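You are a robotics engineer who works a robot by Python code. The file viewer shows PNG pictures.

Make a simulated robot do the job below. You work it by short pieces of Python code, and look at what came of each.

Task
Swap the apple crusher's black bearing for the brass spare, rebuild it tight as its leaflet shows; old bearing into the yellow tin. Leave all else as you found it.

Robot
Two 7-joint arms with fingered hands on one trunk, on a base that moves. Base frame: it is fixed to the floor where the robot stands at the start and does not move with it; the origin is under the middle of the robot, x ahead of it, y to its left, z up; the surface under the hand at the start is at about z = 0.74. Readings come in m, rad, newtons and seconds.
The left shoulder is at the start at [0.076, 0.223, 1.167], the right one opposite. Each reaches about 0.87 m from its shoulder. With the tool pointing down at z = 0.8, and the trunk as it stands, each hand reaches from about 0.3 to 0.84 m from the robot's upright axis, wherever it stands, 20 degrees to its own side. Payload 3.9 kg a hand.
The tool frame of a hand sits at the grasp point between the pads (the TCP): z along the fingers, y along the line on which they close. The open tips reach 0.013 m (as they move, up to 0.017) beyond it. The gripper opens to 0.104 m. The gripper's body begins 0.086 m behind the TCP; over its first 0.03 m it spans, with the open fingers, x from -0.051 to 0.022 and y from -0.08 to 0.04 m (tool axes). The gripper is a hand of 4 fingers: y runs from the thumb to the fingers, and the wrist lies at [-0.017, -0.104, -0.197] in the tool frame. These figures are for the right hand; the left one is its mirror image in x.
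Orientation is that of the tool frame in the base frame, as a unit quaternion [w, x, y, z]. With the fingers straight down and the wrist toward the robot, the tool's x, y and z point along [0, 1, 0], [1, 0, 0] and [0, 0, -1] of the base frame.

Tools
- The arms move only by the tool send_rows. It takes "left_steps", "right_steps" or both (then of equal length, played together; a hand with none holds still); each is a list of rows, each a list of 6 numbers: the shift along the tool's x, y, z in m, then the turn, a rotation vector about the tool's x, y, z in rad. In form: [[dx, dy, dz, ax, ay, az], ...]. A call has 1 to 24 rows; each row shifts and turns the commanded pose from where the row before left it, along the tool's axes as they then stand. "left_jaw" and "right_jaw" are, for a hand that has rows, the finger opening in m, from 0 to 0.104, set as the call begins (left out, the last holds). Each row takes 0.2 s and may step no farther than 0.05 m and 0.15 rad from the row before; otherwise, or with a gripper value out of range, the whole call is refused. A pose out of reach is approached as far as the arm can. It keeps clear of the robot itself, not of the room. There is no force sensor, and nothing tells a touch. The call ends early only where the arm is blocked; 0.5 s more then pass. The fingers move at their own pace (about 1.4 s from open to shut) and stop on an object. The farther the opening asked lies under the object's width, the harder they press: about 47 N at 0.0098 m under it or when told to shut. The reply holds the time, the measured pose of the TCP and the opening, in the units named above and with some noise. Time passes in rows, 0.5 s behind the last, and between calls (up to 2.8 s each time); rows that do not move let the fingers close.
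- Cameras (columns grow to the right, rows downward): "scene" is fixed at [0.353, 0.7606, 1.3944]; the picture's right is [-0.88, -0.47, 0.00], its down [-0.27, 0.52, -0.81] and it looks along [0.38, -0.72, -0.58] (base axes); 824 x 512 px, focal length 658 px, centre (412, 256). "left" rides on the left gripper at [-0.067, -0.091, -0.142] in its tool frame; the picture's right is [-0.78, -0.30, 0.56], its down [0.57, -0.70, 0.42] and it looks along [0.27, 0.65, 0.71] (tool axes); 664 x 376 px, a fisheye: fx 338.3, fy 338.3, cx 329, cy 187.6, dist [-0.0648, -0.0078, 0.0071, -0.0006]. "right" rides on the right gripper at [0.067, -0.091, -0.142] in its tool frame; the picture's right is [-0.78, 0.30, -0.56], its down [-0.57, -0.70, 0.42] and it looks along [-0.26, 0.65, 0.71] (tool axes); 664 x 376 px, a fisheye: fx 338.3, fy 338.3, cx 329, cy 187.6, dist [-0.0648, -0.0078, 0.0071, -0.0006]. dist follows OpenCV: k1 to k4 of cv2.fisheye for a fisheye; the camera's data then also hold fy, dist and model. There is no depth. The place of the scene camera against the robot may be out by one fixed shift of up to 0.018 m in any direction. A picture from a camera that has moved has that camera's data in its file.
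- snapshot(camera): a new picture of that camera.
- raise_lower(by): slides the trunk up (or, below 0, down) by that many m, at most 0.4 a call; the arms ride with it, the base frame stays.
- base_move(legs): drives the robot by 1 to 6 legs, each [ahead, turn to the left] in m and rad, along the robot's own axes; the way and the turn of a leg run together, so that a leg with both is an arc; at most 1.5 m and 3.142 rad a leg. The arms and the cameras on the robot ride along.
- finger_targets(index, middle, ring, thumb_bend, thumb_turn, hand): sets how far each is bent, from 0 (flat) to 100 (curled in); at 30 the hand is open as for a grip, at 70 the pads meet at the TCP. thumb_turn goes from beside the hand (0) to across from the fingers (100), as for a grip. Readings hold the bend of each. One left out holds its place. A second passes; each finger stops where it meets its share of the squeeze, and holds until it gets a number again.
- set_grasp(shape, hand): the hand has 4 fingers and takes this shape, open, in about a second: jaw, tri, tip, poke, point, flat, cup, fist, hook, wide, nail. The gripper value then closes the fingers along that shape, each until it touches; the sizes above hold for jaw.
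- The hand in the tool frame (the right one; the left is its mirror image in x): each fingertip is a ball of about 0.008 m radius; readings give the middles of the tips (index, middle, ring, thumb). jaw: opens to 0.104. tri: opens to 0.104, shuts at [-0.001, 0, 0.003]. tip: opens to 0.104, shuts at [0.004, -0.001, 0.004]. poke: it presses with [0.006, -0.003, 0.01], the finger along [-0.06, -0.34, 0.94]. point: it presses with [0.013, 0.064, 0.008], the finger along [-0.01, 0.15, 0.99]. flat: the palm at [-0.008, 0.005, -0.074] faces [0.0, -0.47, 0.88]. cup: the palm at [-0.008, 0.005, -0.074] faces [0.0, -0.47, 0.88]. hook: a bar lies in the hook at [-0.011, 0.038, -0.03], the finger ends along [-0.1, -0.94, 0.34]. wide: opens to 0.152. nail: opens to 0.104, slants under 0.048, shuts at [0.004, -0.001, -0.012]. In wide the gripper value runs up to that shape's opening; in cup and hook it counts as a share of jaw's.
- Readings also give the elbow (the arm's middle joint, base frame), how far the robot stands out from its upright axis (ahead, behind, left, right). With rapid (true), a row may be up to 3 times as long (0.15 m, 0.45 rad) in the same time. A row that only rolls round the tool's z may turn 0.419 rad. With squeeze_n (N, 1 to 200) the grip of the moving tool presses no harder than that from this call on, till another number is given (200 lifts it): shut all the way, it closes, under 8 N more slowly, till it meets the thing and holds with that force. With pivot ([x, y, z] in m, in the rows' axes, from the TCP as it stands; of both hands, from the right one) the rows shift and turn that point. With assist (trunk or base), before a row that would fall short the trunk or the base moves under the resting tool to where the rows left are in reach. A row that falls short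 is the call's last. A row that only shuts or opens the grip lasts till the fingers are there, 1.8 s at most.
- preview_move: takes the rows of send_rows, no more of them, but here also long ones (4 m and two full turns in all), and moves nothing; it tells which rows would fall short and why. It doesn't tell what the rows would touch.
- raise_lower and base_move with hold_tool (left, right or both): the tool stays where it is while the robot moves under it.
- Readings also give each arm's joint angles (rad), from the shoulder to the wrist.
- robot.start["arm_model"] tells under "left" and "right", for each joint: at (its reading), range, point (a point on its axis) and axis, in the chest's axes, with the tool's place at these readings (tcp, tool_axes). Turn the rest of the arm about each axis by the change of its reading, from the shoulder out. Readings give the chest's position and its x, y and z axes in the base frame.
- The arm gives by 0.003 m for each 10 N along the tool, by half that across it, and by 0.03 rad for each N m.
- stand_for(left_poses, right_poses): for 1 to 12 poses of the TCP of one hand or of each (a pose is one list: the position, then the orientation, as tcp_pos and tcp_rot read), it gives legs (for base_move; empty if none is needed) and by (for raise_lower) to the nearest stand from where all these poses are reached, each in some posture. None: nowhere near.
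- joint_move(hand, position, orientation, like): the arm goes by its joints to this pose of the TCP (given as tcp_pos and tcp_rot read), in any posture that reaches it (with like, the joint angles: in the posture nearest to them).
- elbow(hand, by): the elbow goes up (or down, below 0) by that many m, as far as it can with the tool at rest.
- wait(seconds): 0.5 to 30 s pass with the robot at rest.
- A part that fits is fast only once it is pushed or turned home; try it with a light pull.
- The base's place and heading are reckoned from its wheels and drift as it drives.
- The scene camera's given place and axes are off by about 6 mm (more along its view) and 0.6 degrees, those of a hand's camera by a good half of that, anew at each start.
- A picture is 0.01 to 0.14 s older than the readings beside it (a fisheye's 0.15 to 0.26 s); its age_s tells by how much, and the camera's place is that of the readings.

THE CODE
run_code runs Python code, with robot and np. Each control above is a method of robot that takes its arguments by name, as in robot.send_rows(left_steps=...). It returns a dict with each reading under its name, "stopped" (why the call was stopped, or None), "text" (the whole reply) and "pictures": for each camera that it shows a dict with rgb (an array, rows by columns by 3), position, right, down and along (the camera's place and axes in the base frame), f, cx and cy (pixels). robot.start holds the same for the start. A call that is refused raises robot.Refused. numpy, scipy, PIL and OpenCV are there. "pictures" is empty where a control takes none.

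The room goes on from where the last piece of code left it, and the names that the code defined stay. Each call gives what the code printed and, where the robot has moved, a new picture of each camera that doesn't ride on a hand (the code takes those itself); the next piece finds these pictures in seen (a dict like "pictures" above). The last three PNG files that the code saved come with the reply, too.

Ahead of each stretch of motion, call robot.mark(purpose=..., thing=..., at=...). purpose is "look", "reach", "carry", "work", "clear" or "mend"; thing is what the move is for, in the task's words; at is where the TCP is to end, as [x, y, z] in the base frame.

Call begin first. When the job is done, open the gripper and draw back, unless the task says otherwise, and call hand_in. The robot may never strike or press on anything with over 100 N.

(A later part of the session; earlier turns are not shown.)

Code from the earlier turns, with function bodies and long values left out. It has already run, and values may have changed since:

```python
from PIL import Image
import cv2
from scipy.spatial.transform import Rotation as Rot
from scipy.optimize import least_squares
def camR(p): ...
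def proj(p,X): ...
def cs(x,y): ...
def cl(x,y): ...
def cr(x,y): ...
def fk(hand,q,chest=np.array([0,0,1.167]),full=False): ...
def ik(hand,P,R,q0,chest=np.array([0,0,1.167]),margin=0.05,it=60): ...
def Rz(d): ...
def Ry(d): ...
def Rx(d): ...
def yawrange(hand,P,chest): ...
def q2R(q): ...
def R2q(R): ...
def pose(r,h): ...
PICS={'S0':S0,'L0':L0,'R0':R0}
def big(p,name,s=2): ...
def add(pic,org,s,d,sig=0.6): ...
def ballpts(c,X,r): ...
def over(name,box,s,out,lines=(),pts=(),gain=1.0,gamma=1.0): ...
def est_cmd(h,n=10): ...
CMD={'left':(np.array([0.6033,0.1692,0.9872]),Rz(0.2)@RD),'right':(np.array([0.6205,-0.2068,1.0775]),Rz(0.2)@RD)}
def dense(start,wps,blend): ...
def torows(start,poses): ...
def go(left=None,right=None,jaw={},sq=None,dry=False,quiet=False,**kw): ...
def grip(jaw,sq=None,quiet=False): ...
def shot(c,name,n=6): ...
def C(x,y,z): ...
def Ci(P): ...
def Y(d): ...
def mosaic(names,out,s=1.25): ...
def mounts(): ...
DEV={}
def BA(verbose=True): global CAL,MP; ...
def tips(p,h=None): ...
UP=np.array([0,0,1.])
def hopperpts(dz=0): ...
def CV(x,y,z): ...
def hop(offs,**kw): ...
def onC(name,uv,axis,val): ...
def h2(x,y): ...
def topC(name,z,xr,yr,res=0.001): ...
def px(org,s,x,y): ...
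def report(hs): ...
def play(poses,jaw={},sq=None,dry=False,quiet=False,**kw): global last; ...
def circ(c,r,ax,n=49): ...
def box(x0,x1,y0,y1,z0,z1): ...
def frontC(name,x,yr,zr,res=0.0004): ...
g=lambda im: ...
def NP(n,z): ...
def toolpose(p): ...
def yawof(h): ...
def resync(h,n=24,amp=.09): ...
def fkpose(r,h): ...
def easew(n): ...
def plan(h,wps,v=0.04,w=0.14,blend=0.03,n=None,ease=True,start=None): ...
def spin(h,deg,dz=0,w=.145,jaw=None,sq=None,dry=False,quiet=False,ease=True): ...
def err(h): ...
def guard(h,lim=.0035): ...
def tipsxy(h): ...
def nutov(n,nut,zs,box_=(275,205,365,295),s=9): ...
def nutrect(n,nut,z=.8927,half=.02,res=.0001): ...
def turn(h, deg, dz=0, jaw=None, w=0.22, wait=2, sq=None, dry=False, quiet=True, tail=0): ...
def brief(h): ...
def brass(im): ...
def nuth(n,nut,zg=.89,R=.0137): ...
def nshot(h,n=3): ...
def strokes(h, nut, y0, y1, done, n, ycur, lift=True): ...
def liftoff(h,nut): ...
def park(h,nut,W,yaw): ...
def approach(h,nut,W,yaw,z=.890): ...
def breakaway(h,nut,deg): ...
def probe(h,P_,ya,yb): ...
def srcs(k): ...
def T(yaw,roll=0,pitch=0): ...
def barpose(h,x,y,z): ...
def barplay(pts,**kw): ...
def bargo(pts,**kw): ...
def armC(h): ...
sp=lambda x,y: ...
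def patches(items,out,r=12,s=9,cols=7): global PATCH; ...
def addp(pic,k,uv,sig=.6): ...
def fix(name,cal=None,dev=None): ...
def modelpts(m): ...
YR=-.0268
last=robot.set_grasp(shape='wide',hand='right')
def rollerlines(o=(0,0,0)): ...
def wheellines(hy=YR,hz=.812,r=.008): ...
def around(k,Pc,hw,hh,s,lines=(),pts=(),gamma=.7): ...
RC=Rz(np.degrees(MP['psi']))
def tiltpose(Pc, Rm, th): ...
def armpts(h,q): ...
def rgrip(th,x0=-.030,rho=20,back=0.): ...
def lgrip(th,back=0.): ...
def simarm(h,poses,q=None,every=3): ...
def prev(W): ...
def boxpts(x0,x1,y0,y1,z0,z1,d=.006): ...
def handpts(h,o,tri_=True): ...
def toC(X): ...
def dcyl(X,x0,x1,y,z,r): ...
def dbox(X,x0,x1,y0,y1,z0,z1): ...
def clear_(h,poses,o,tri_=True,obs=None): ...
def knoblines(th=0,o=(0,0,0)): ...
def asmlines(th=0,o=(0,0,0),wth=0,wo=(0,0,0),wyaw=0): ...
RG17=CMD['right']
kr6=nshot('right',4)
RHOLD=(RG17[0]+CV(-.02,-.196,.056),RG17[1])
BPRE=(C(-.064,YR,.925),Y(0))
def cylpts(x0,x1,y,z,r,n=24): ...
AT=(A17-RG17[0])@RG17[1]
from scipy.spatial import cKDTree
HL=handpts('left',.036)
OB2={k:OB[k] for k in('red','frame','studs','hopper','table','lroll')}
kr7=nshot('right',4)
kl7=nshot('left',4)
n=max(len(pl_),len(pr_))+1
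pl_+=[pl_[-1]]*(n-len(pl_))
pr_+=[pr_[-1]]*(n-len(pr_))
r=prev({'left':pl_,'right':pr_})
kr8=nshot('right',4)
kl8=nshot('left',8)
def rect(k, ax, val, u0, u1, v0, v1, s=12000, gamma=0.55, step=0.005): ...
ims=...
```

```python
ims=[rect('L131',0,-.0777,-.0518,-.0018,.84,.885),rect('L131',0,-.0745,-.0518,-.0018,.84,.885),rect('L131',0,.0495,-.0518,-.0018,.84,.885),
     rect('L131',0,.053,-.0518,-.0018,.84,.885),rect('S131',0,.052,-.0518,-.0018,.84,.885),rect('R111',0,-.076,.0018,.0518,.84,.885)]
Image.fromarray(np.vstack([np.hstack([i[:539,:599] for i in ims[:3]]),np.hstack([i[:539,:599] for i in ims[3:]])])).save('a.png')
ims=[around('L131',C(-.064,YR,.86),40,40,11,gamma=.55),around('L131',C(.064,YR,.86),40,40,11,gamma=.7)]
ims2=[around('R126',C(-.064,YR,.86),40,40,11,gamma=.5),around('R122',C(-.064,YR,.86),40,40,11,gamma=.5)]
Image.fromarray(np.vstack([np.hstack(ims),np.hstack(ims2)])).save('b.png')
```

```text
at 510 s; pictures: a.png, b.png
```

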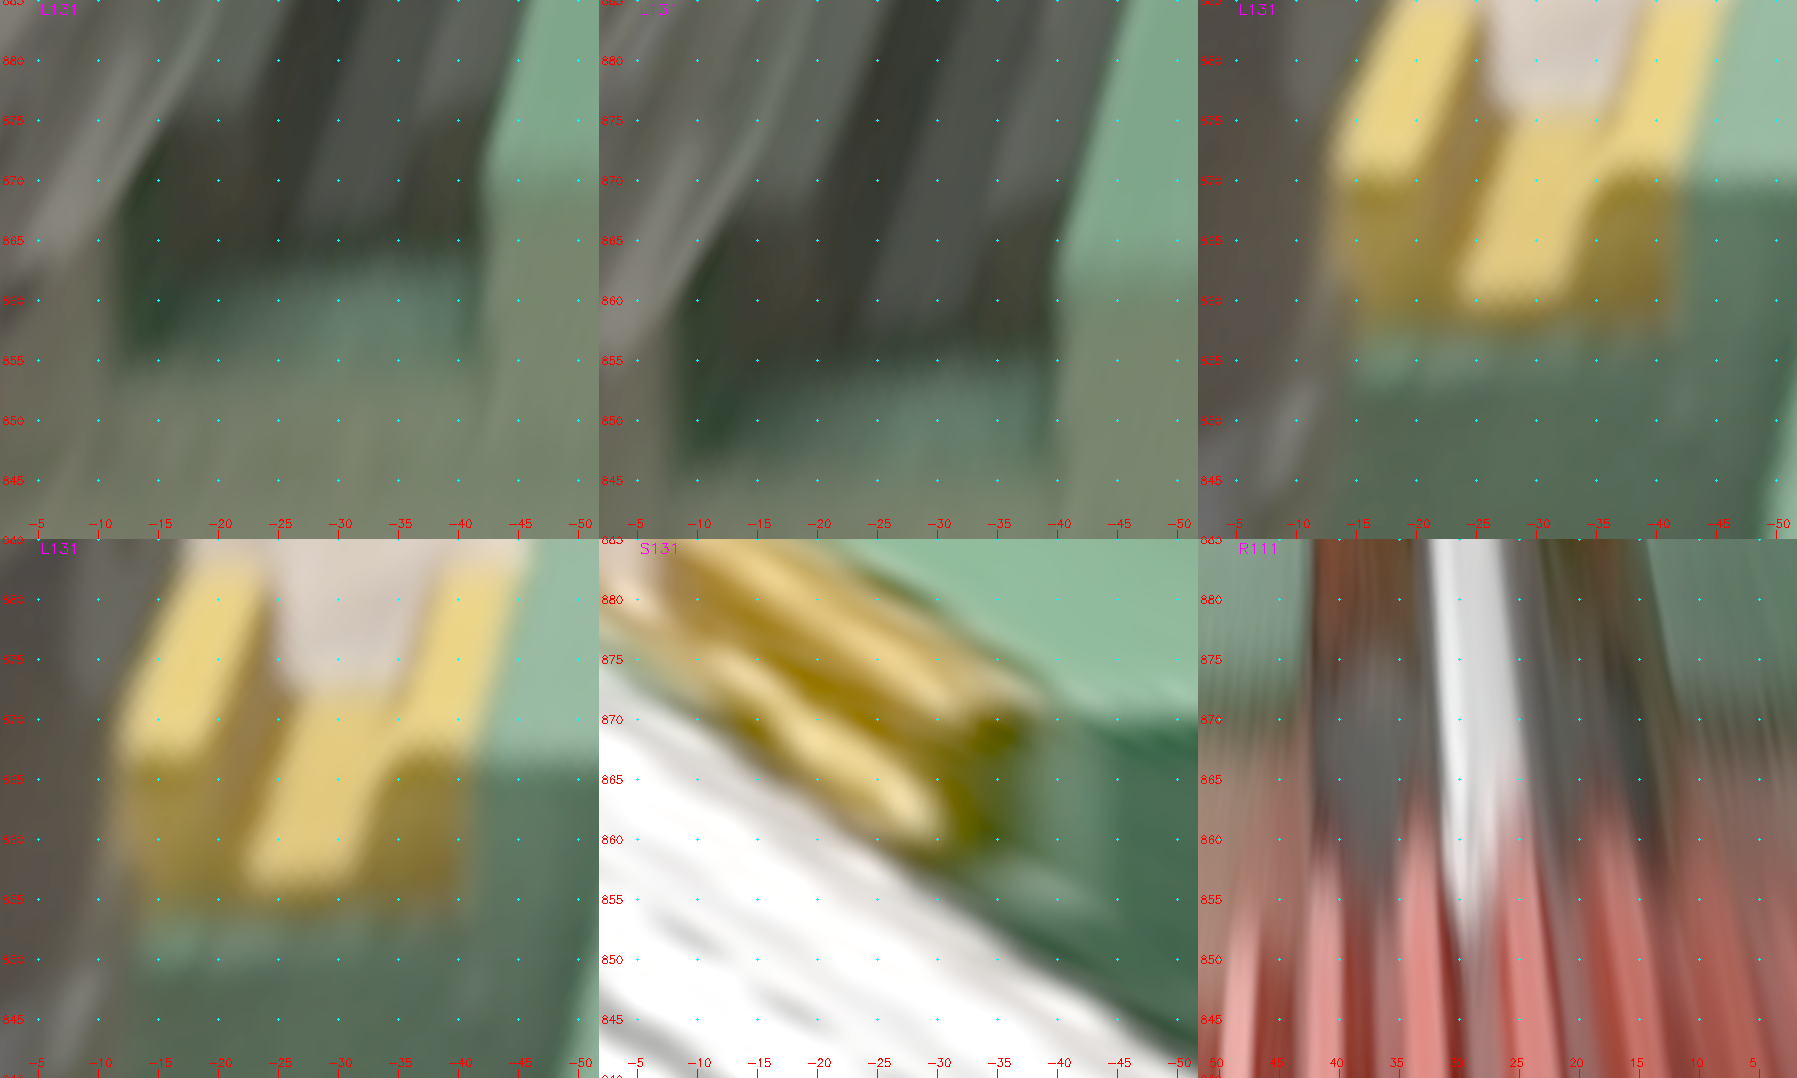

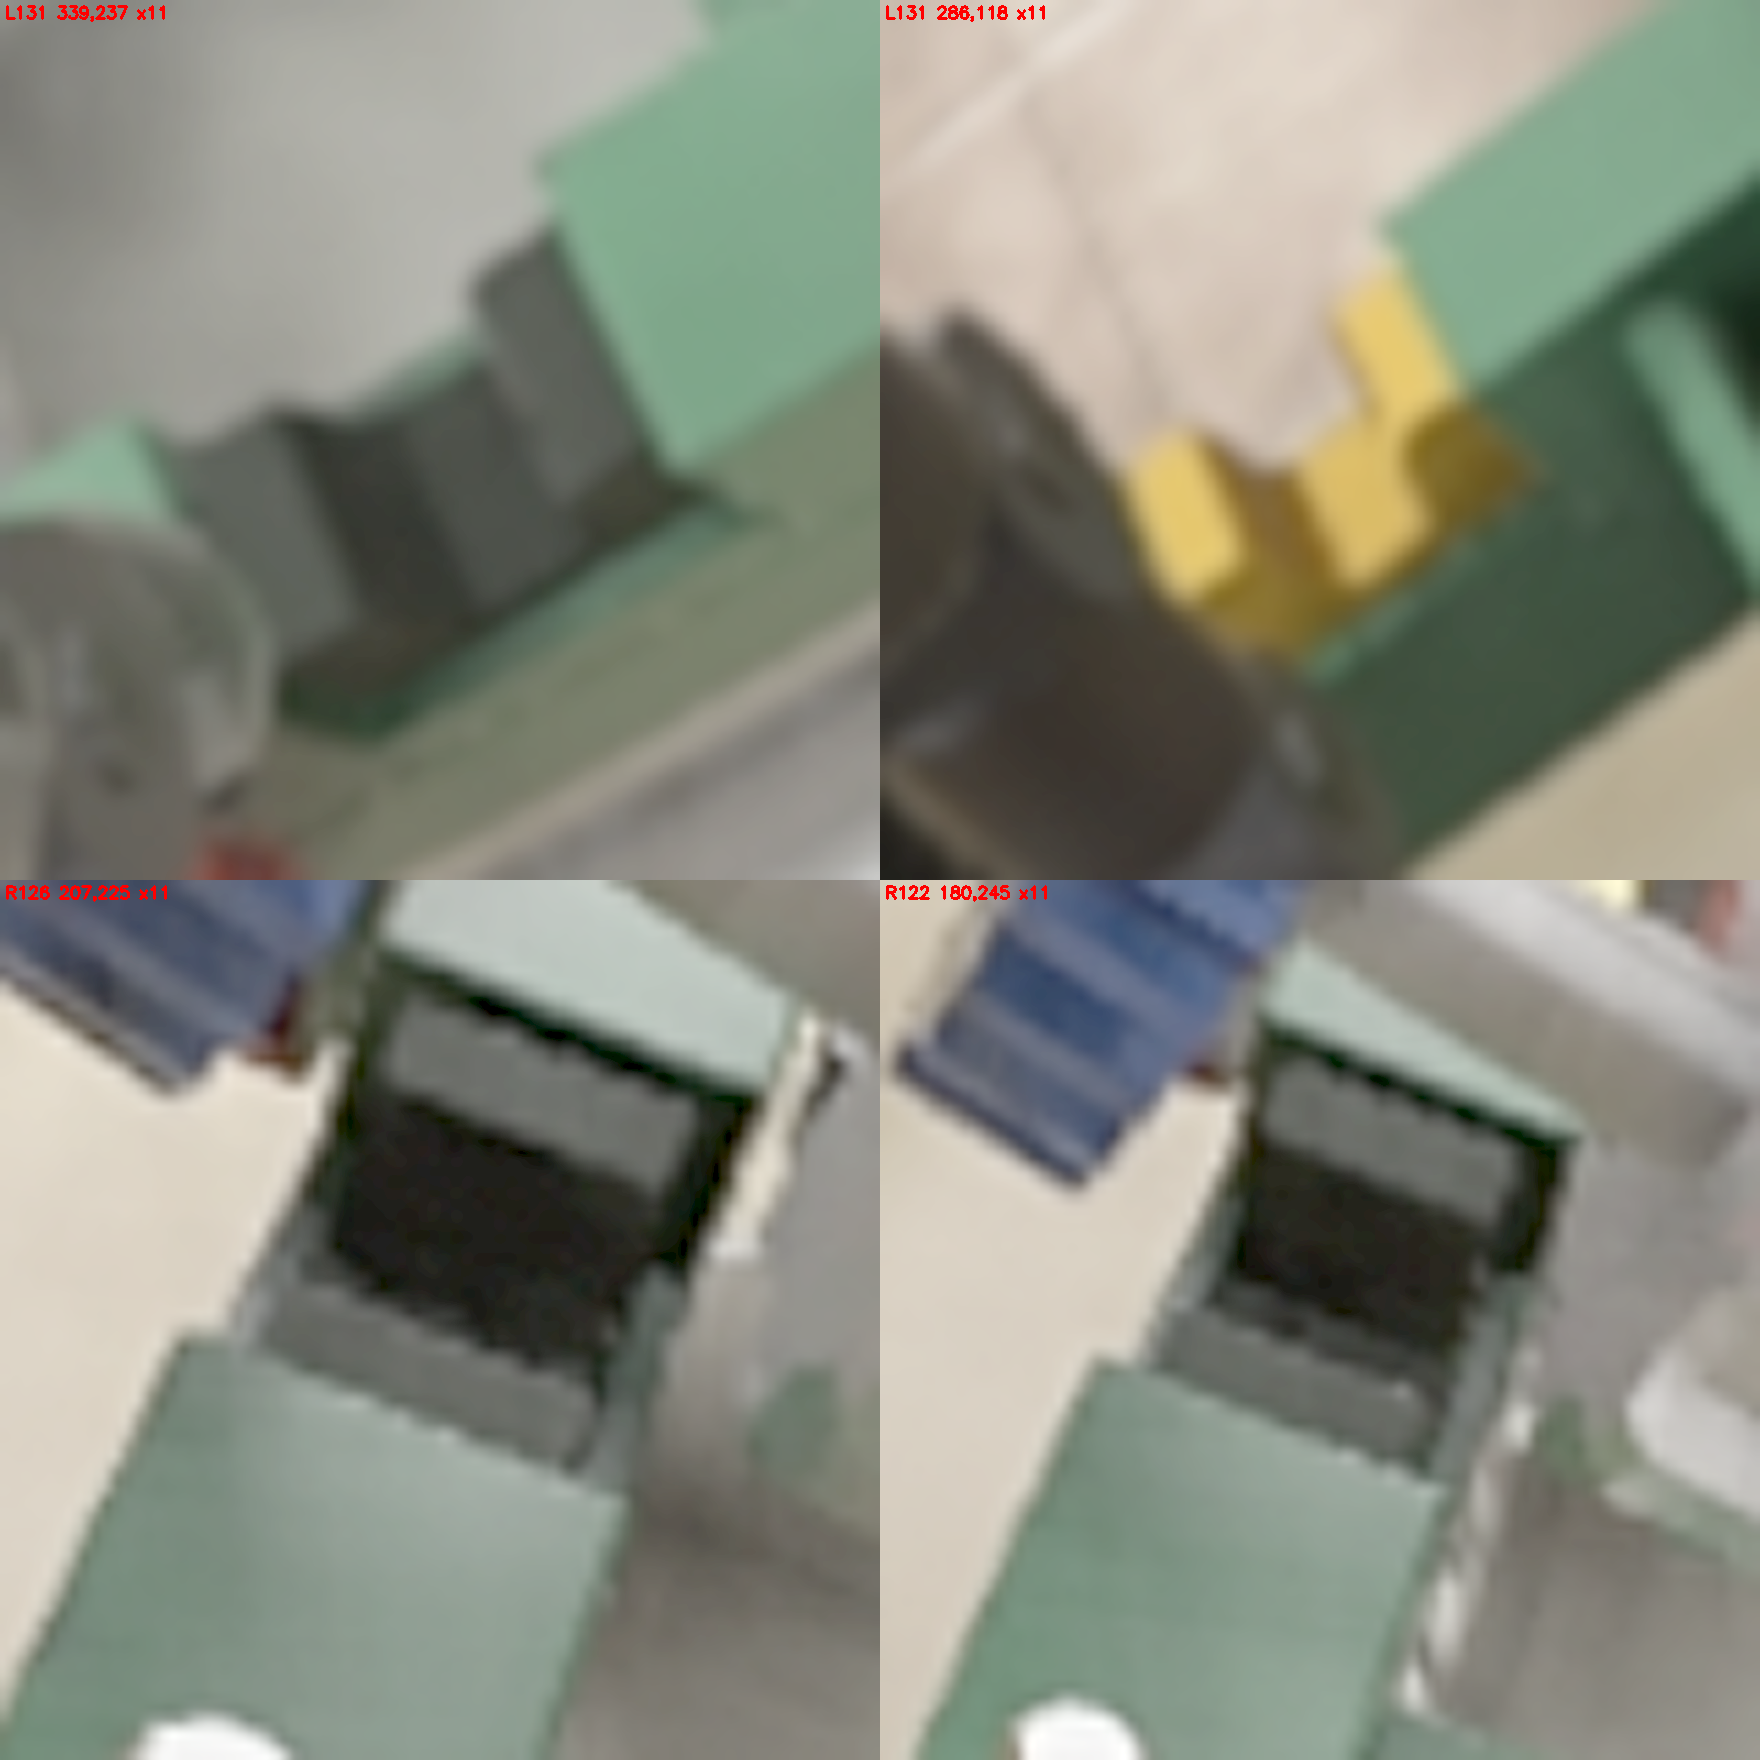

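```python
print('ring lowest',onC('R130',(356,114),1,.003).round(4),'thumb tip',onC('R130',(298,137),1,YR).round(4))
im=over('L131',(300,80,520,330),7,None,box(-.076,-.0523,-.105,-.0422,.85,.8697)+box(.0523,.076,-.105,-.0422,.85,.8697),[NP('FR',.8958),NP('BR',.8958)],gamma=.8); Image.fromarray(im).save('a.png')
```

```text
ring lowest [-0.0393  0.003   0.9563] thumb tip [-0.089  -0.0268  0.9166]
at 510 s; pictures: a.png
```

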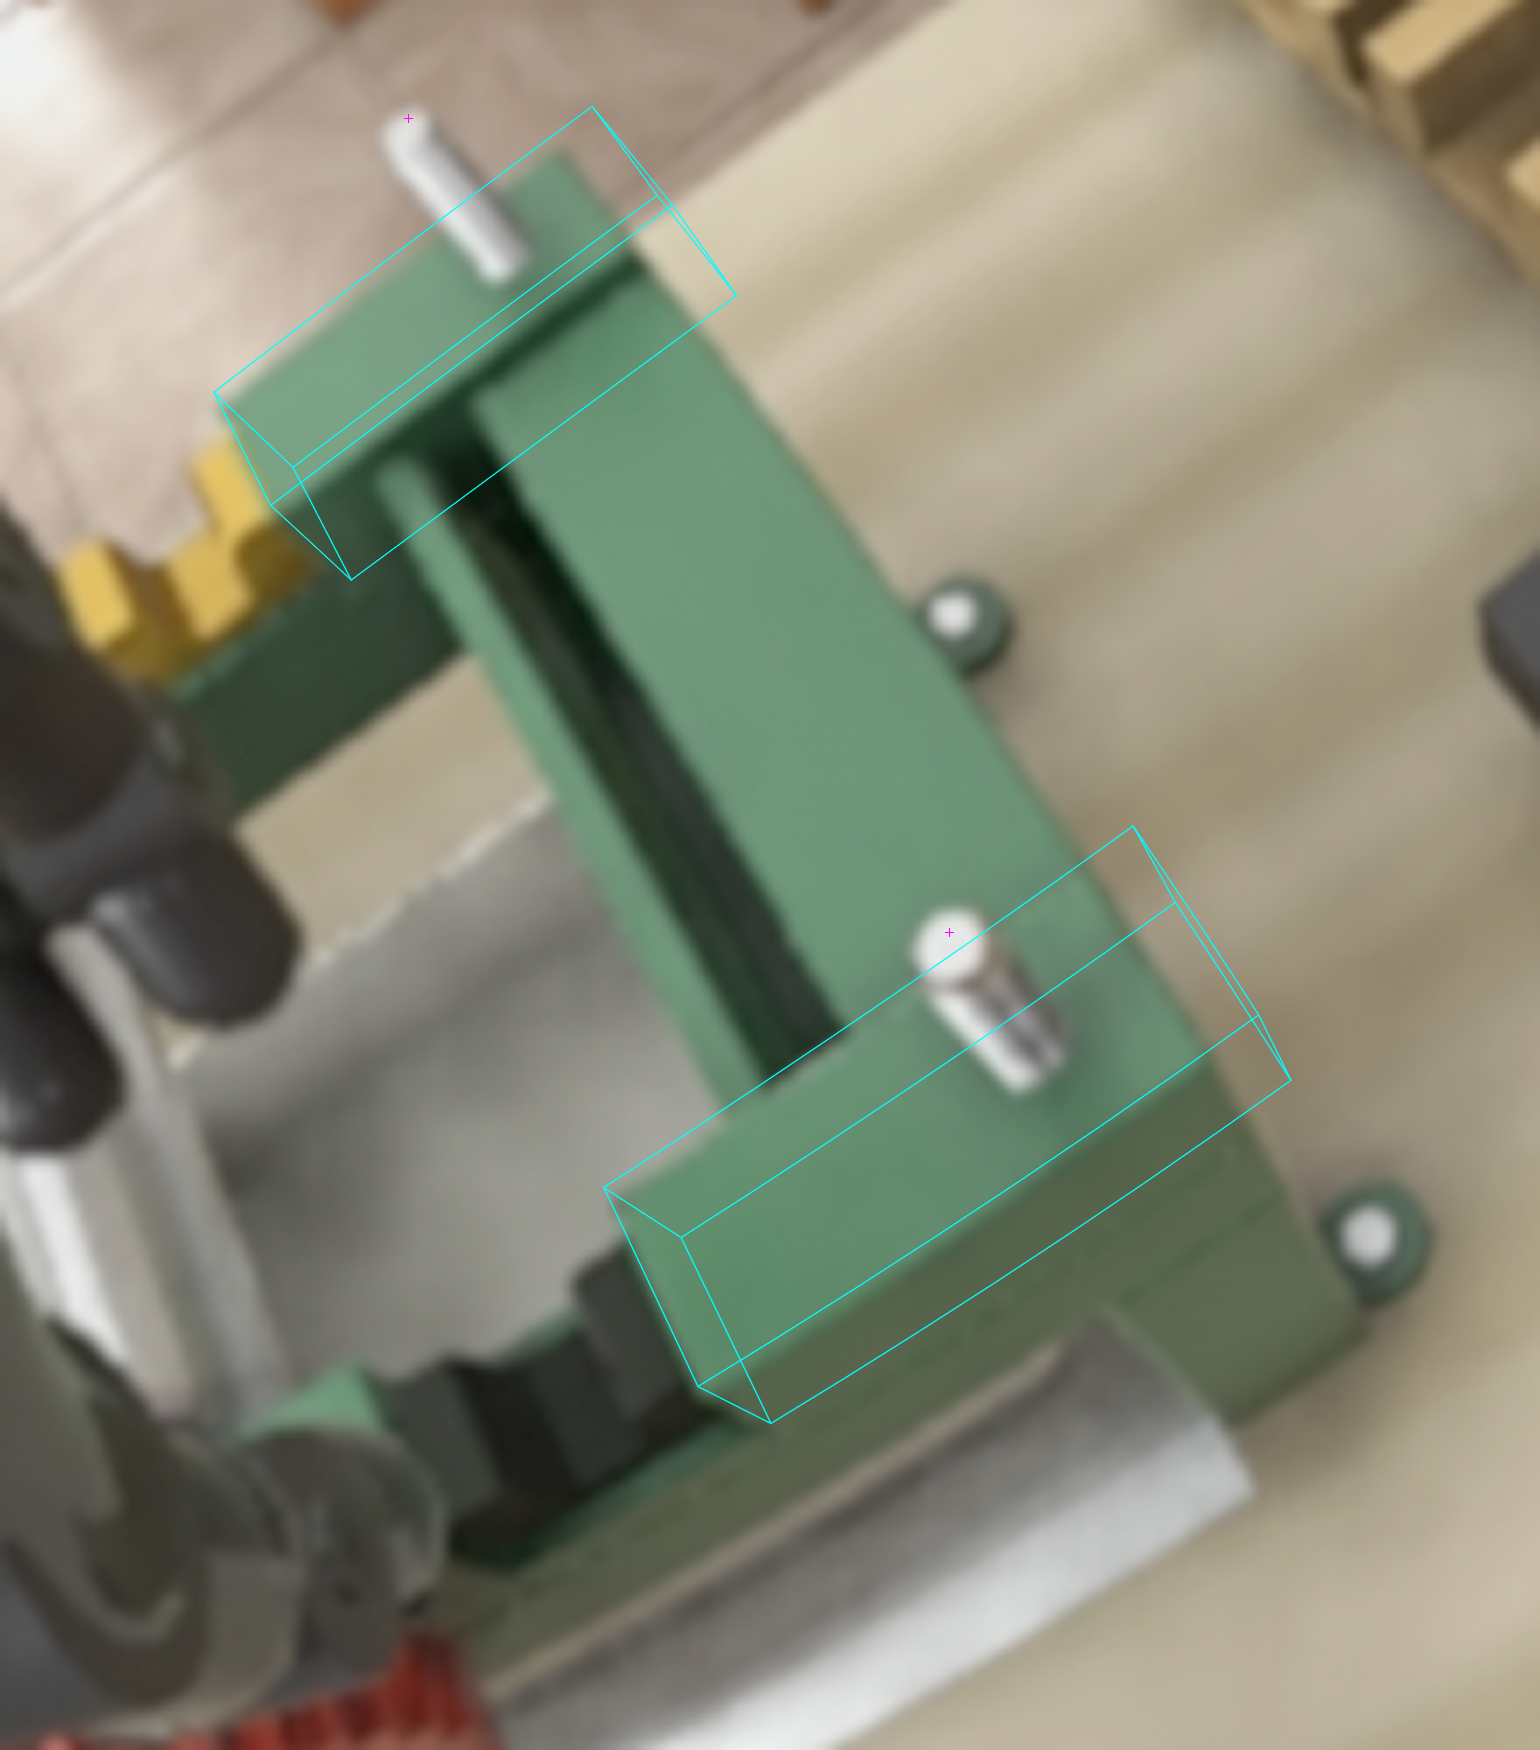

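```python
BGR=(C(-.0642,-.0274,.8655),Y(-1.5))
robot.mark(purpose='reach',thing='black bearing',at=[float(v) for v in BGR[0]])
pl_=plan('left',[(BGR[0]+.02*UP,BGR[1]),BGR],v=.016,blend=.01)
play({'left':pl_+[pl_[-1]]}); guard('left'); print(last['left_fingertips'])
kl=nshot('left',8); kr=nshot('right',6); print(kl,kr)
bl=box(-.0727,-.0557,-.0414,-.0114,.8535,.8672)
tp=[pose(last,'left')[0]+pose(last,'left')[1]@np.array(t) for t in last['left_fingertips']]
print([Ci(t).round(4) for t in tp])
Image.fromarray(np.hstack([around(kl,C(-.064,YR,.865),60,60,8,bl,tp,gamma=.55),around(kr,C(-.064,YR,.87),40,40,12,bl,tp,gamma=.6)])).save('a.png')
```

```text
left t 511.5 C [-0.0642 -0.0274  0.8655] err [ 1.3  2.5 -1.7] fk [-0.6  2.4 -0.5] deg [ 0.   0.  -0.1] [-0.1  -0.01 -0.03] open 0.0376 [56.0, 56.0, 95.0, 55.0, 100.0] q [0.588, 0.257, -0.92, 1.85, 0.094, -1.58, 1.005] cz 1.1659
[[-0.0089, 0.0261, 0.0039], [0.0118, 0.0262, 0.004], [0.0302, -0.0071, -0.0546], [0.0002, -0.0269, 0.001]]
L132 R133
[array([-0.0373, -0.0344,  0.8599]), array([-0.0366, -0.0137,  0.8598]), array([-0.0694,  0.0056,  0.9184]), array([-0.09  , -0.0238,  0.8628])]
at 512 s; pictures: scene, a.png
```

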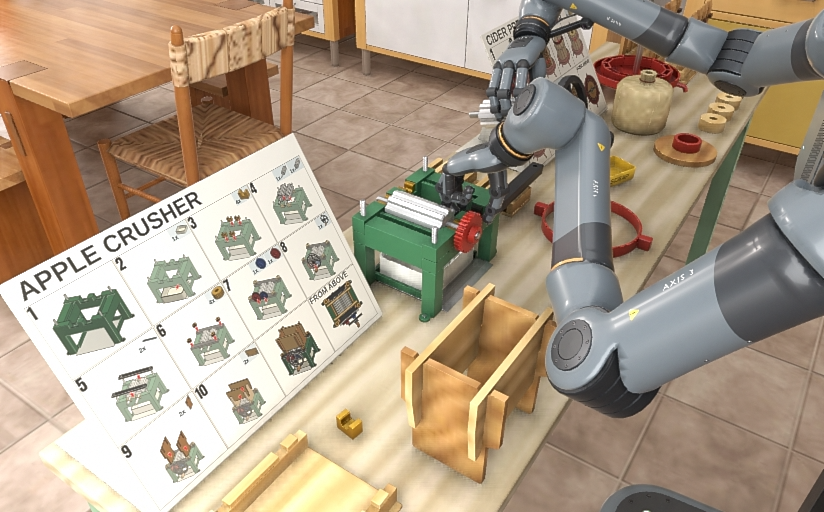

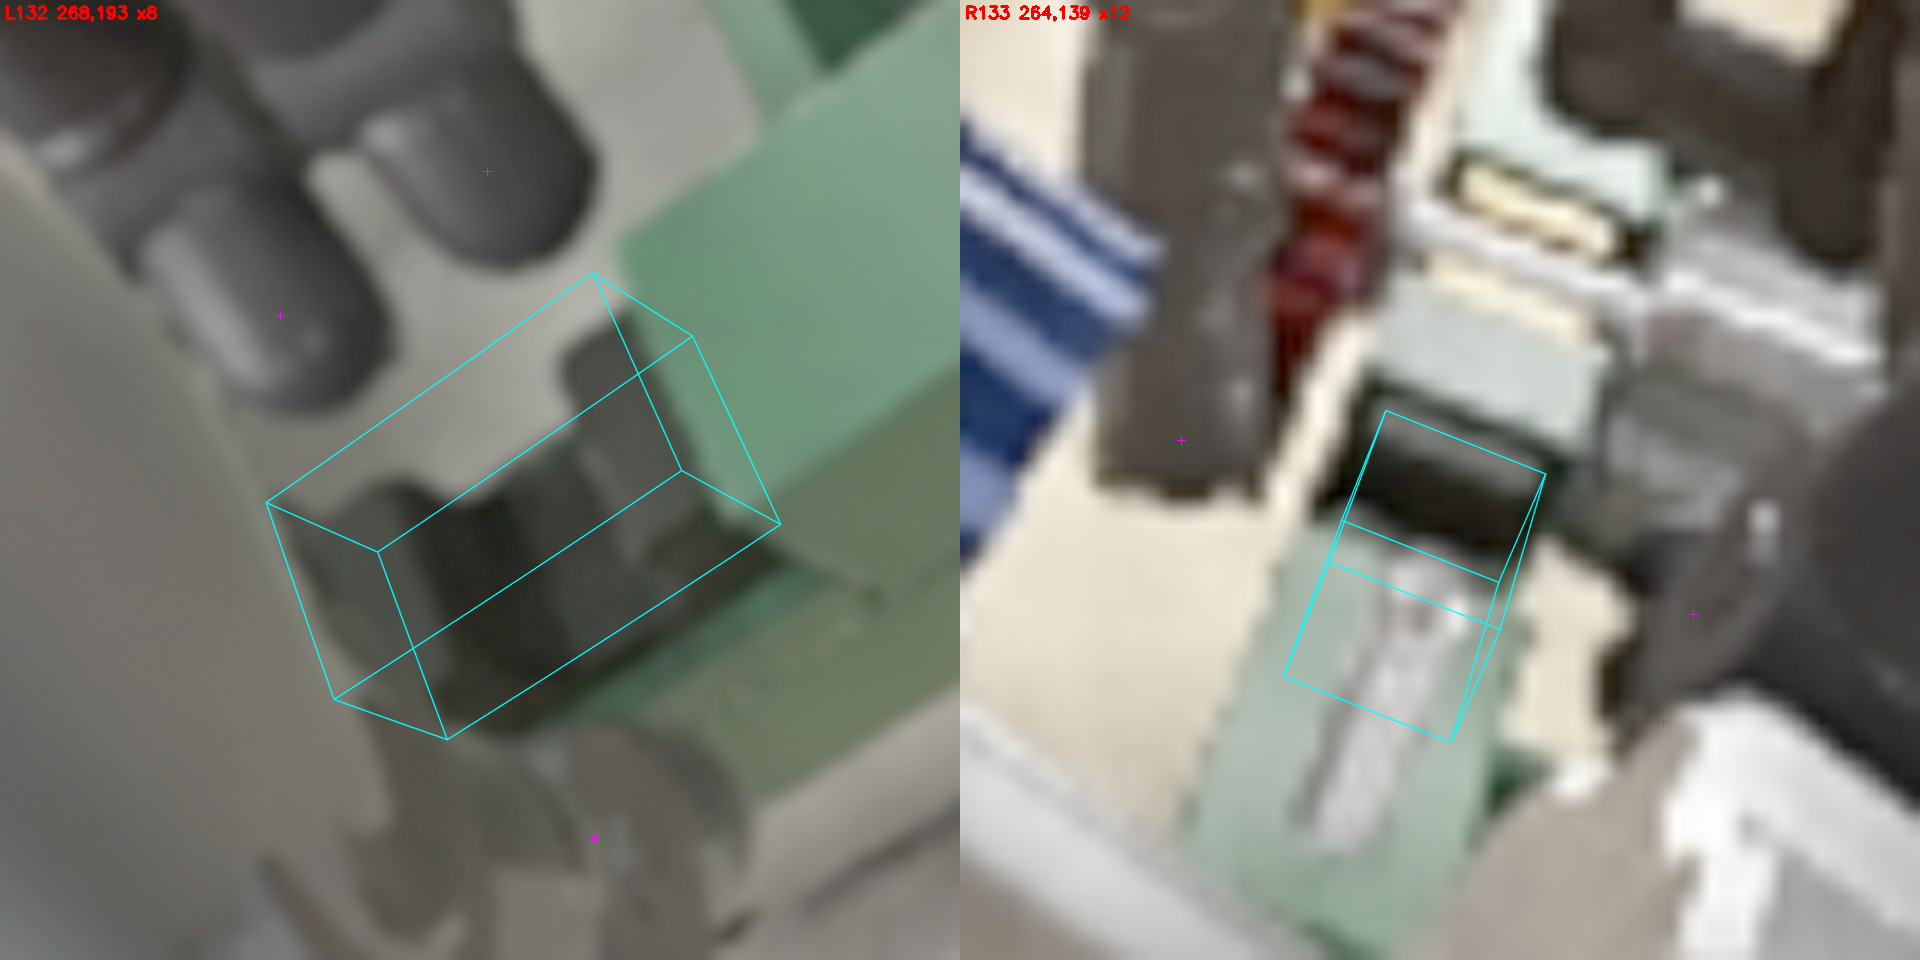

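```python
FP={'a':(-.0523,-.0422,.8697),'b':(-.076,-.0422,.8697),'c':(.0523,-.0422,.8697),'d':(.076,-.0422,.8697),'sFR':(-.064,-.0859,.8958),'sBR':(.064,-.0859,.8958),'fFR':(-.0641,-.1072,.7465),'fBR':(.0641,-.1072,.7465),'sFL':(-.064,.0859,.8958)}
c=fix('L132'); print({k:proj(c,C(*v)).round(1).tolist() for k,v in FP.items()})
def tiles(k,pts,hw=14,s=14,gamma=.7,cols=5):
    c=fix(k); ims=[]
    for n,v in pts.items():
        uv=proj(c,C(*v)); x0=int(np.clip(round(uv[0])-hw,0,c['rgb'].shape[1]-2*hw)); y0=int(np.clip(round(uv[1])-hw,0,c['rgb'].shape[0]-2*hw))
        im=over(k,(x0,y0,x0+2*hw,y0+2*hw),s,None,(),[C(*v)],gamma=gamma); cv2.putText(im,'%s %d,%d'%(n,x0,y0),(4,16),0,.55,(255,0,0),2); ims.append(im)
    while len(ims)%cols: ims.append(np.zeros_like(ims[0]))
    return np.vstack([np.hstack(ims[i:i+cols]) for i in range(0,len(ims),cols)])
Image.fromarray(tiles('L132',FP)).save('a.png')
```

```text
{'a': [338.2, 219.5], 'b': [353.8, 254.2], 'c': [291.9, 115.7], 'd': [285.2, 100.6], 'sFR': [392.4, 161.9], 'sBR': [311.5, 51.0], 'fFR': [485.3, 236.0], 'fBR': [414.0, 139.3], 'sFL': [171.8, 322.9]}
at 512 s; pictures: a.png
```

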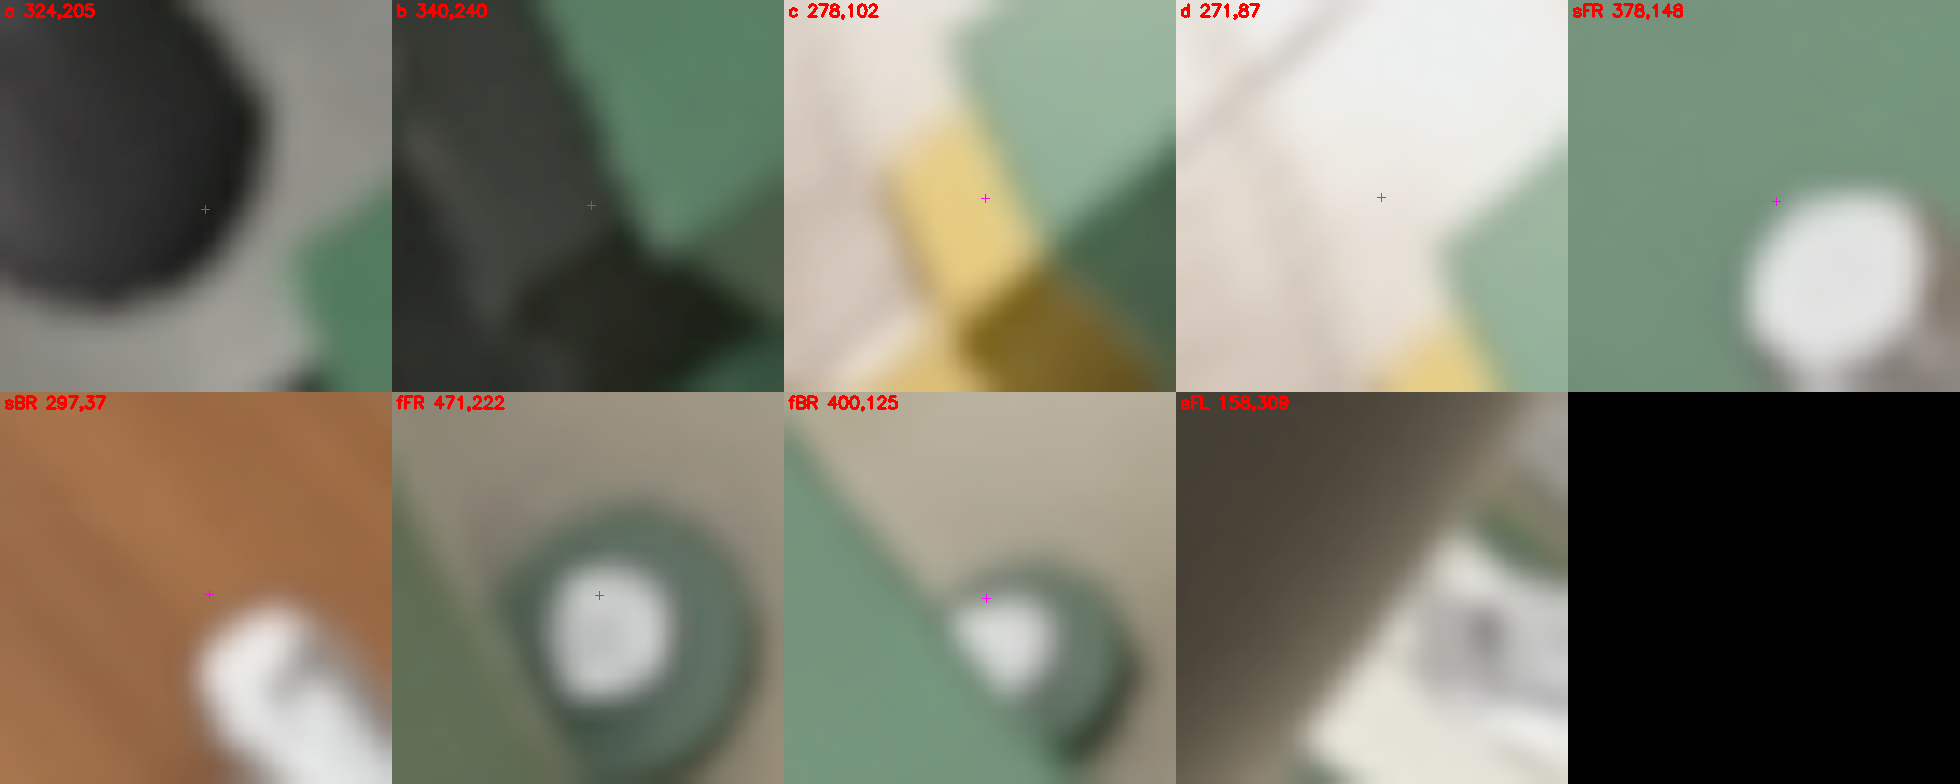

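```python
def pnp(k,obs,rsd=.002,setdev=True):
    c=fix(k); X=np.array([C(*FP[n]) if isinstance(n,str) else C(*n) for n in obs]); U=np.array(list(obs.values()))
    def cam(x):
        d=dict(c); R=camR(c)@Rot.from_rotvec(x[3:]).as_matrix().T; d.update(position=c['position']+x[:3],right=R[0],down=R[1],along=R[2]); return d
    s=least_squares(lambda x:np.r_[(proj(cam(x),X)-U).ravel()/.5,x[3:]/rsd],np.zeros(6),x_scale=.001,loss='soft_l1',f_scale=2)
    x=s.x; h=PICS[k]['hand']; P_,R_=toolpose(PICS[k])[:2] if False else pose(PICS[k]['read'],h)
    Pt=c['position']+x[:3]+Rot.from_rotvec(x[3:]).apply(P_-c['position'])
    print(k,'shift mm',(RC.T@x[:3]*1000).round(1),'deg',np.degrees(RC.T@x[3:]).round(2),'res',np.abs(proj(cam(x),X)-U).max().round(1),'TCP true',Ci(Pt).round(4),'cmd',Ci(PICS[k]['cmd'][0]).round(4))
    return cam(x),Pt
cam,Pt=pnp('L132',{'a':(343.7,222.9),'b':(358.3,258.2),'c':(295.8,119.5),'d':(288.8,103.9),'sFR':(396.6,167.4),'sBR':(314.4,55.3),'fFR':(485.9,238.6),'fBR':(415.1,142.6),'sFL':(177.1,327.6)})
```

```text
L132 shift mm [0.9 0.2 4.3] deg [-0.02  0.   -0.13] res 1.8 TCP true [-0.0621 -0.0248  0.868 ] cmd [-0.0642 -0.0274  0.8655]
at 512 s; pictures: none, as the robot has not moved
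```

```python
def pnp(k,obs,rsd=.002):
    c=fix(k); X=np.array([C(*FP[n]) if isinstance(n,str) else C(*n) for n in obs]); U=np.array(list(obs.values()))
    def cam(x):
        d=dict(c); R=camR(c)@Rot.from_rotvec(x[3:]).as_matrix().T; d.update(position=c['position']+x[:3],right=R[0],down=R[1],along=R[2]); return d
    s=least_squares(lambda x:np.r_[(proj(cam(x),X)-U).ravel()/.5,x[3:]/rsd],np.zeros(6),x_scale=.001,loss='soft_l1',f_scale=2)
    x=s.x; P_,R_=PICS[k]['tp']
    Pt=c['position']+x[:3]+Rot.from_rotvec(x[3:]).apply(P_-c['position'])
    DEV[k]=np.r_[Pt-P_,x[3:]]
    print(k,'shift mm',(RC.T@(Pt-P_)*1000).round(1),'deg',np.degrees(RC.T@x[3:]).round(2),'res',np.abs(proj(cam(x),X)-U).max().round(1),'TCP true',Ci(Pt).round(4),'cmd',Ci(PICS[k]['cmd'][0]).round(4))
    return Pt
Pt=pnp('L132',{'a':(343.7,222.9),'b':(358.3,258.2),'c':(295.8,119.5),'d':(288.8,103.9),'sFR':(396.6,167.4),'sBR':(314.4,55.3),'fFR':(485.9,238.6),'fBR':(415.1,142.6),'sFL':(177.1,327.6)})
old=CMD['left']; resync('left'); print(Ci(CMD['left'][0]))
```

```text
L132 shift mm [ 1.  -0.   4.2] deg [-0.02  0.   -0.13] res 1.8 TCP true [-0.0636 -0.0252  0.8689] cmd [-0.0642 -0.0274  0.8655]
resync left 24 [-0.2  0.  -0.6] [ 0.02  0.02 -0.05] res 0.0002
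[-0.0644 -0.0274  0.8649]
at 512 s; pictures: scene
```

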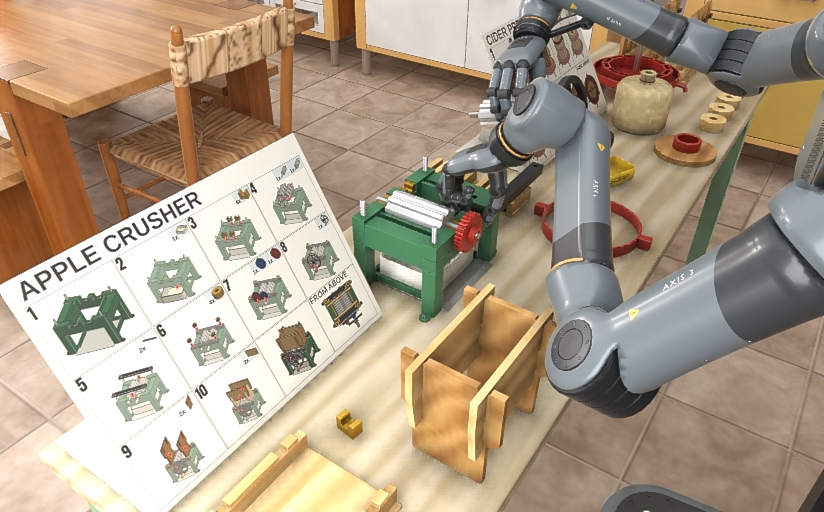

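```python
BGR=(CMD['left'][0]+CV(.0005,-.0022,-.003),CMD['left'][1])
play({'left':[BGR]},quiet=True)
grip({'left':.005},sq=16); print(last['left_fingertips'])
kl=nshot('left',8); kr=nshot('right',6); print(kl,kr)
Image.fromarray(np.hstack([around(kl,C(-.064,YR,.865),60,60,8,gamma=.55),around(kr,C(-.064,YR,.87),40,40,12,gamma=.6)])).save('a.png')
Image.fromarray(tiles(kl,FP)).save('b.png')
```

```text
left t 513.8 C [-0.0639 -0.0296  0.8619] err [1.1 0.9 1.7] fk [0.7 1.8 2.5] deg [-0.03 -0.18 -0.04] [-0.14 -0.13  0.11] open 0.0135 [65.0, 66.0, 97.0, 64.0, 100.0] q [0.593, 0.25, -0.923, 1.838, 0.091, -1.576, 1.009] cz 1.166
[[-0.0073, 0.0138, 0.0044], [0.011, 0.013, 0.0045], [0.0299, -0.0069, -0.0566], [-0.0001, -0.0155, 0.002]]
L134 R135
at 514 s; pictures: scene, a.png, b.png
```

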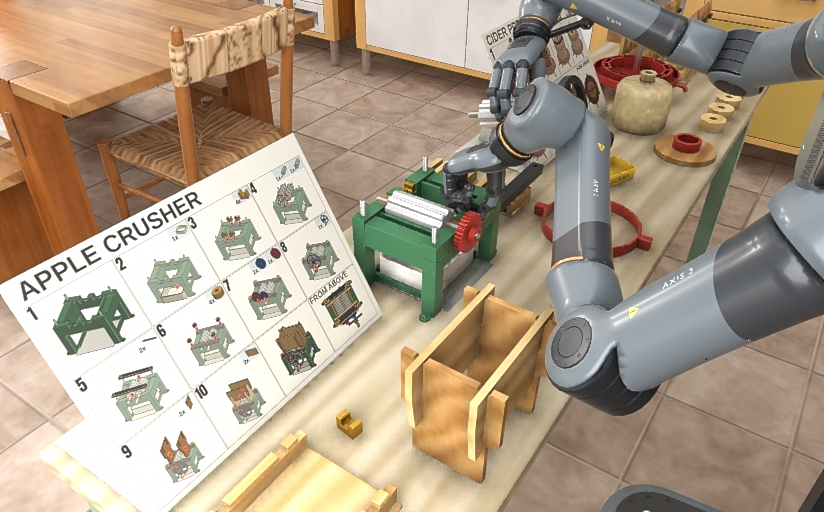

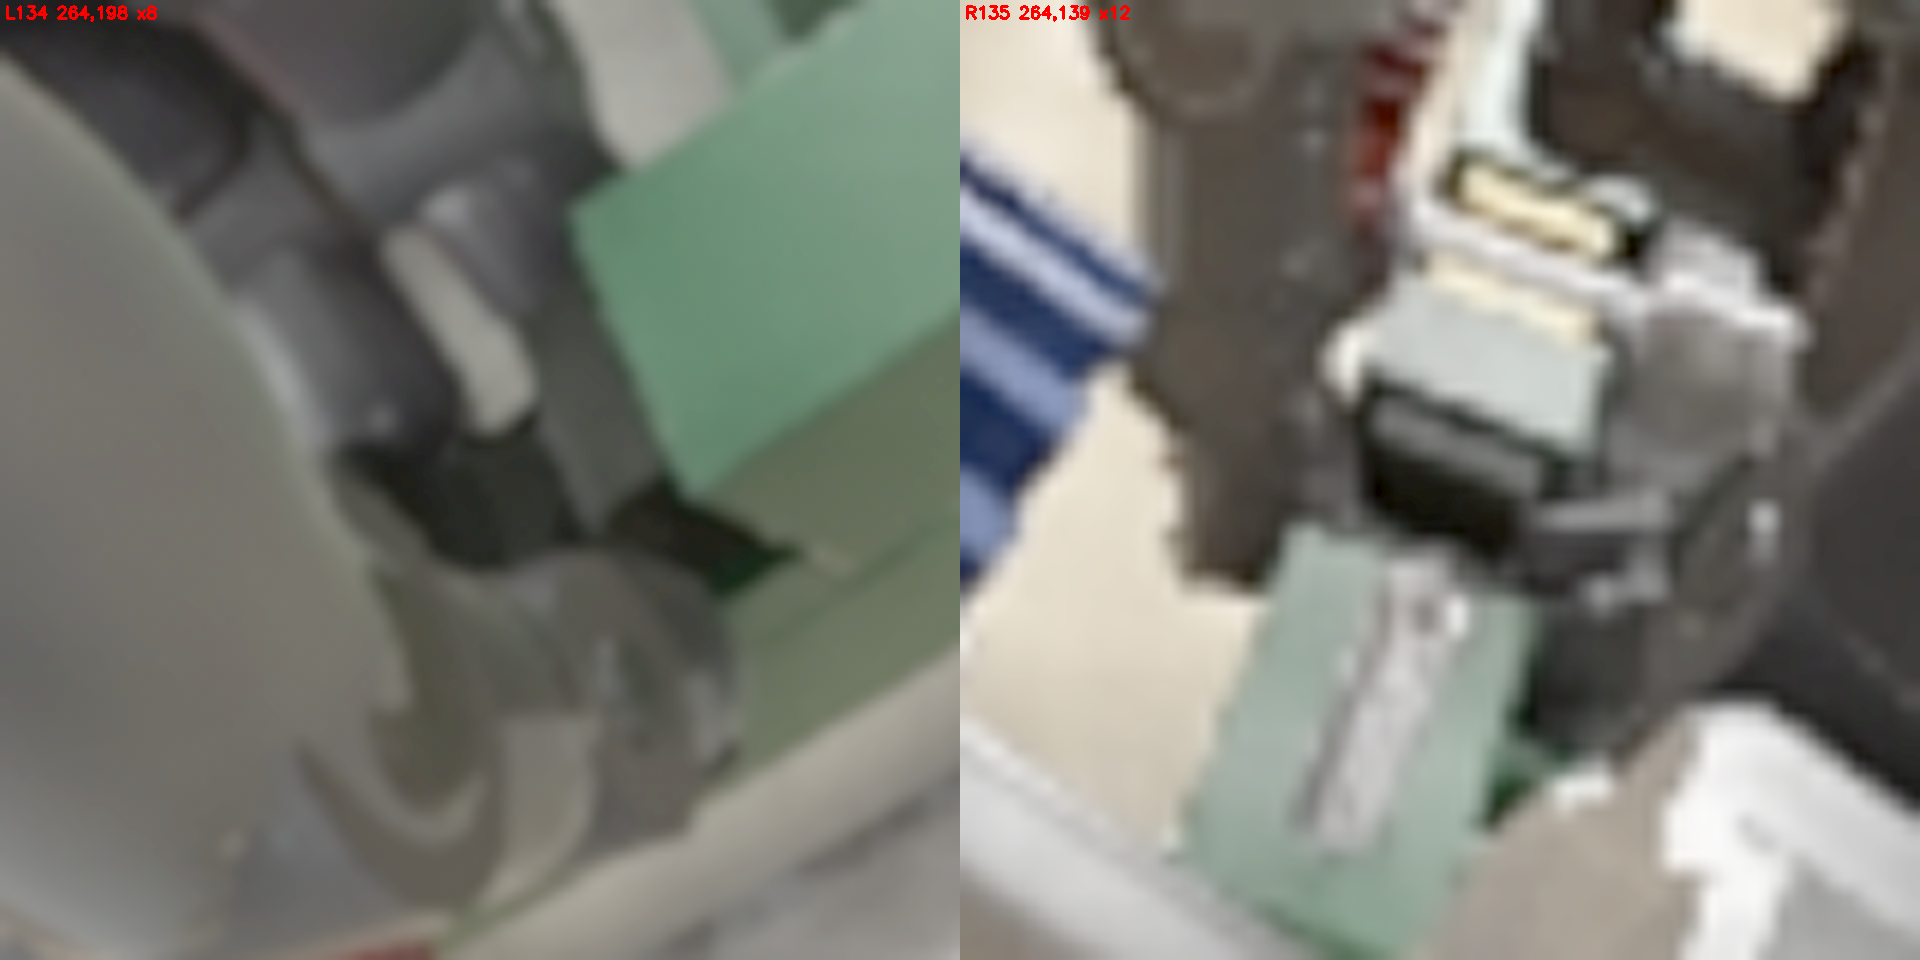

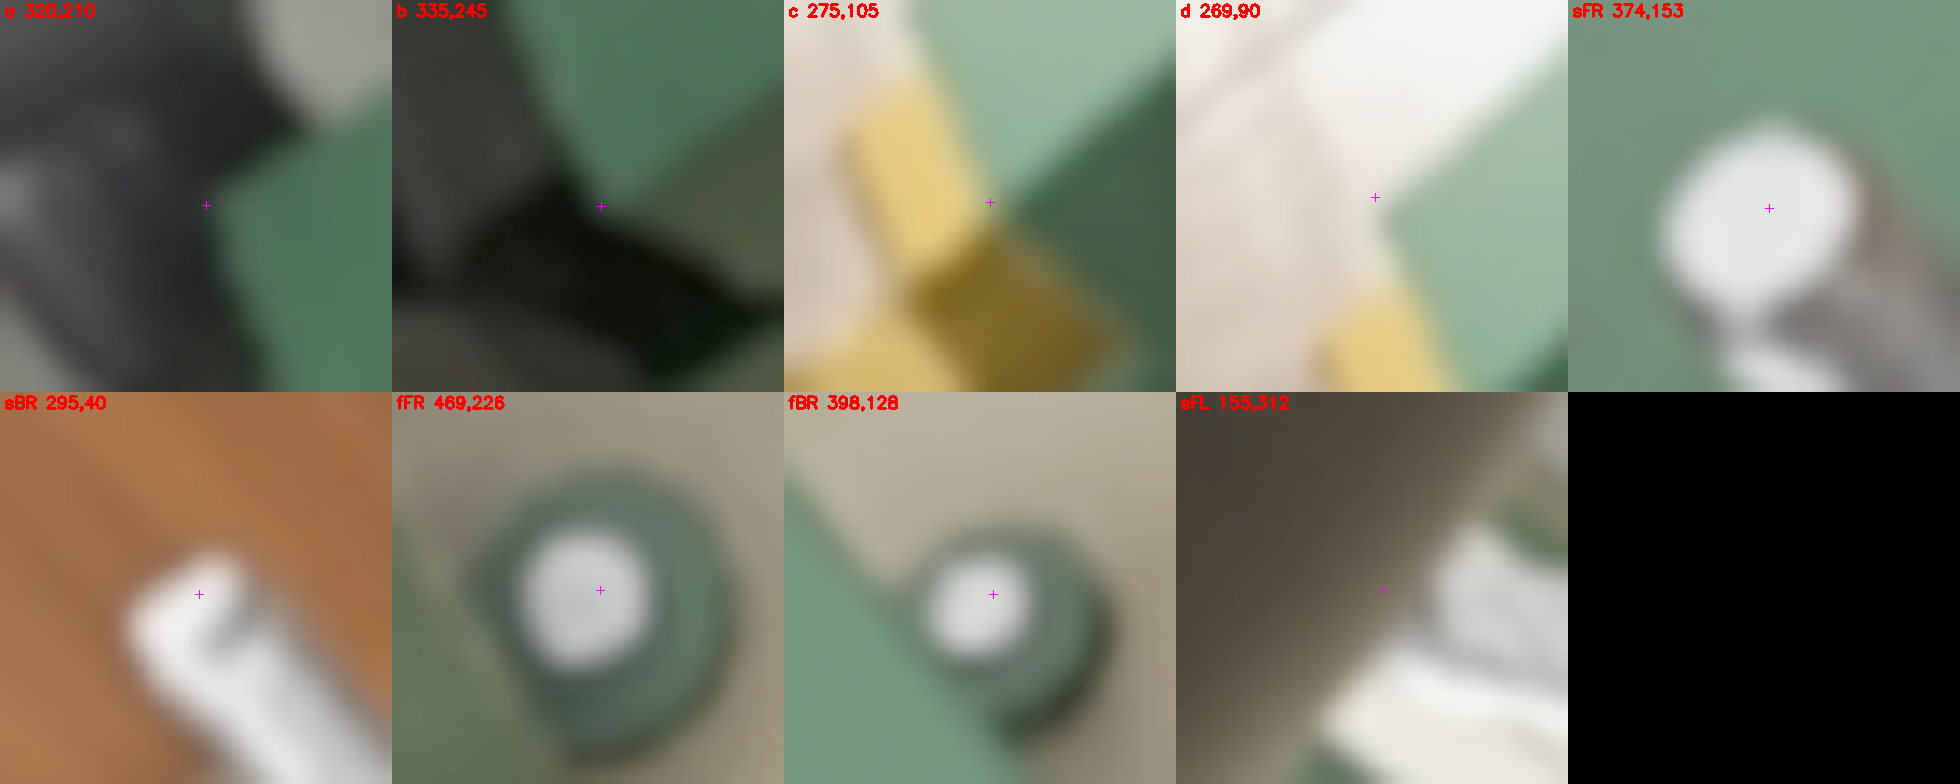

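```python
BGR=CMD['left']; KB0=(kl,kr)
robot.mark(purpose='carry',thing='black bearing',at=[float(v) for v in C(-.18,.07,.7575)])
play({'left':[(BGR[0]+dz*UP,BGR[1]) for dz in(.003,.009,.017,.027,.036,.040,.040,.040)]}); print(last['left_fingertips'])
kl=nshot('left',8); kr=nshot('right',6); print(kl,kr); KB1=(kl,kr); shot('scene','S137',6)
Image.fromarray(np.hstack([around(kl,C(-.064,YR,.885),70,70,7,gamma=.55),around(kr,C(-.064,YR,.885),49,49,10,gamma=.6)])).save('a.png')
```

```text
left t 515.9 C [-0.0639 -0.0296  0.9019] err [1.8 0.  0.9] fk [1.  0.5 1.5] deg [-0.02 -0.02 -0.04] [-0.25 -0.14  0.  ] open 0.0051 [69.0, 68.0, 95.0, 69.0, 100.0] q [0.641, 0.227, -0.874, 1.88, 0.126, -1.667, 0.981] cz 1.1659
[[-0.0085, 0.0101, 0.004], [0.0113, 0.01, 0.0032], [0.0302, -0.0068, -0.0538], [-0.0002, -0.0107, 0.003]]
L136 R137
at 516 s; pictures: scene, a.png
```

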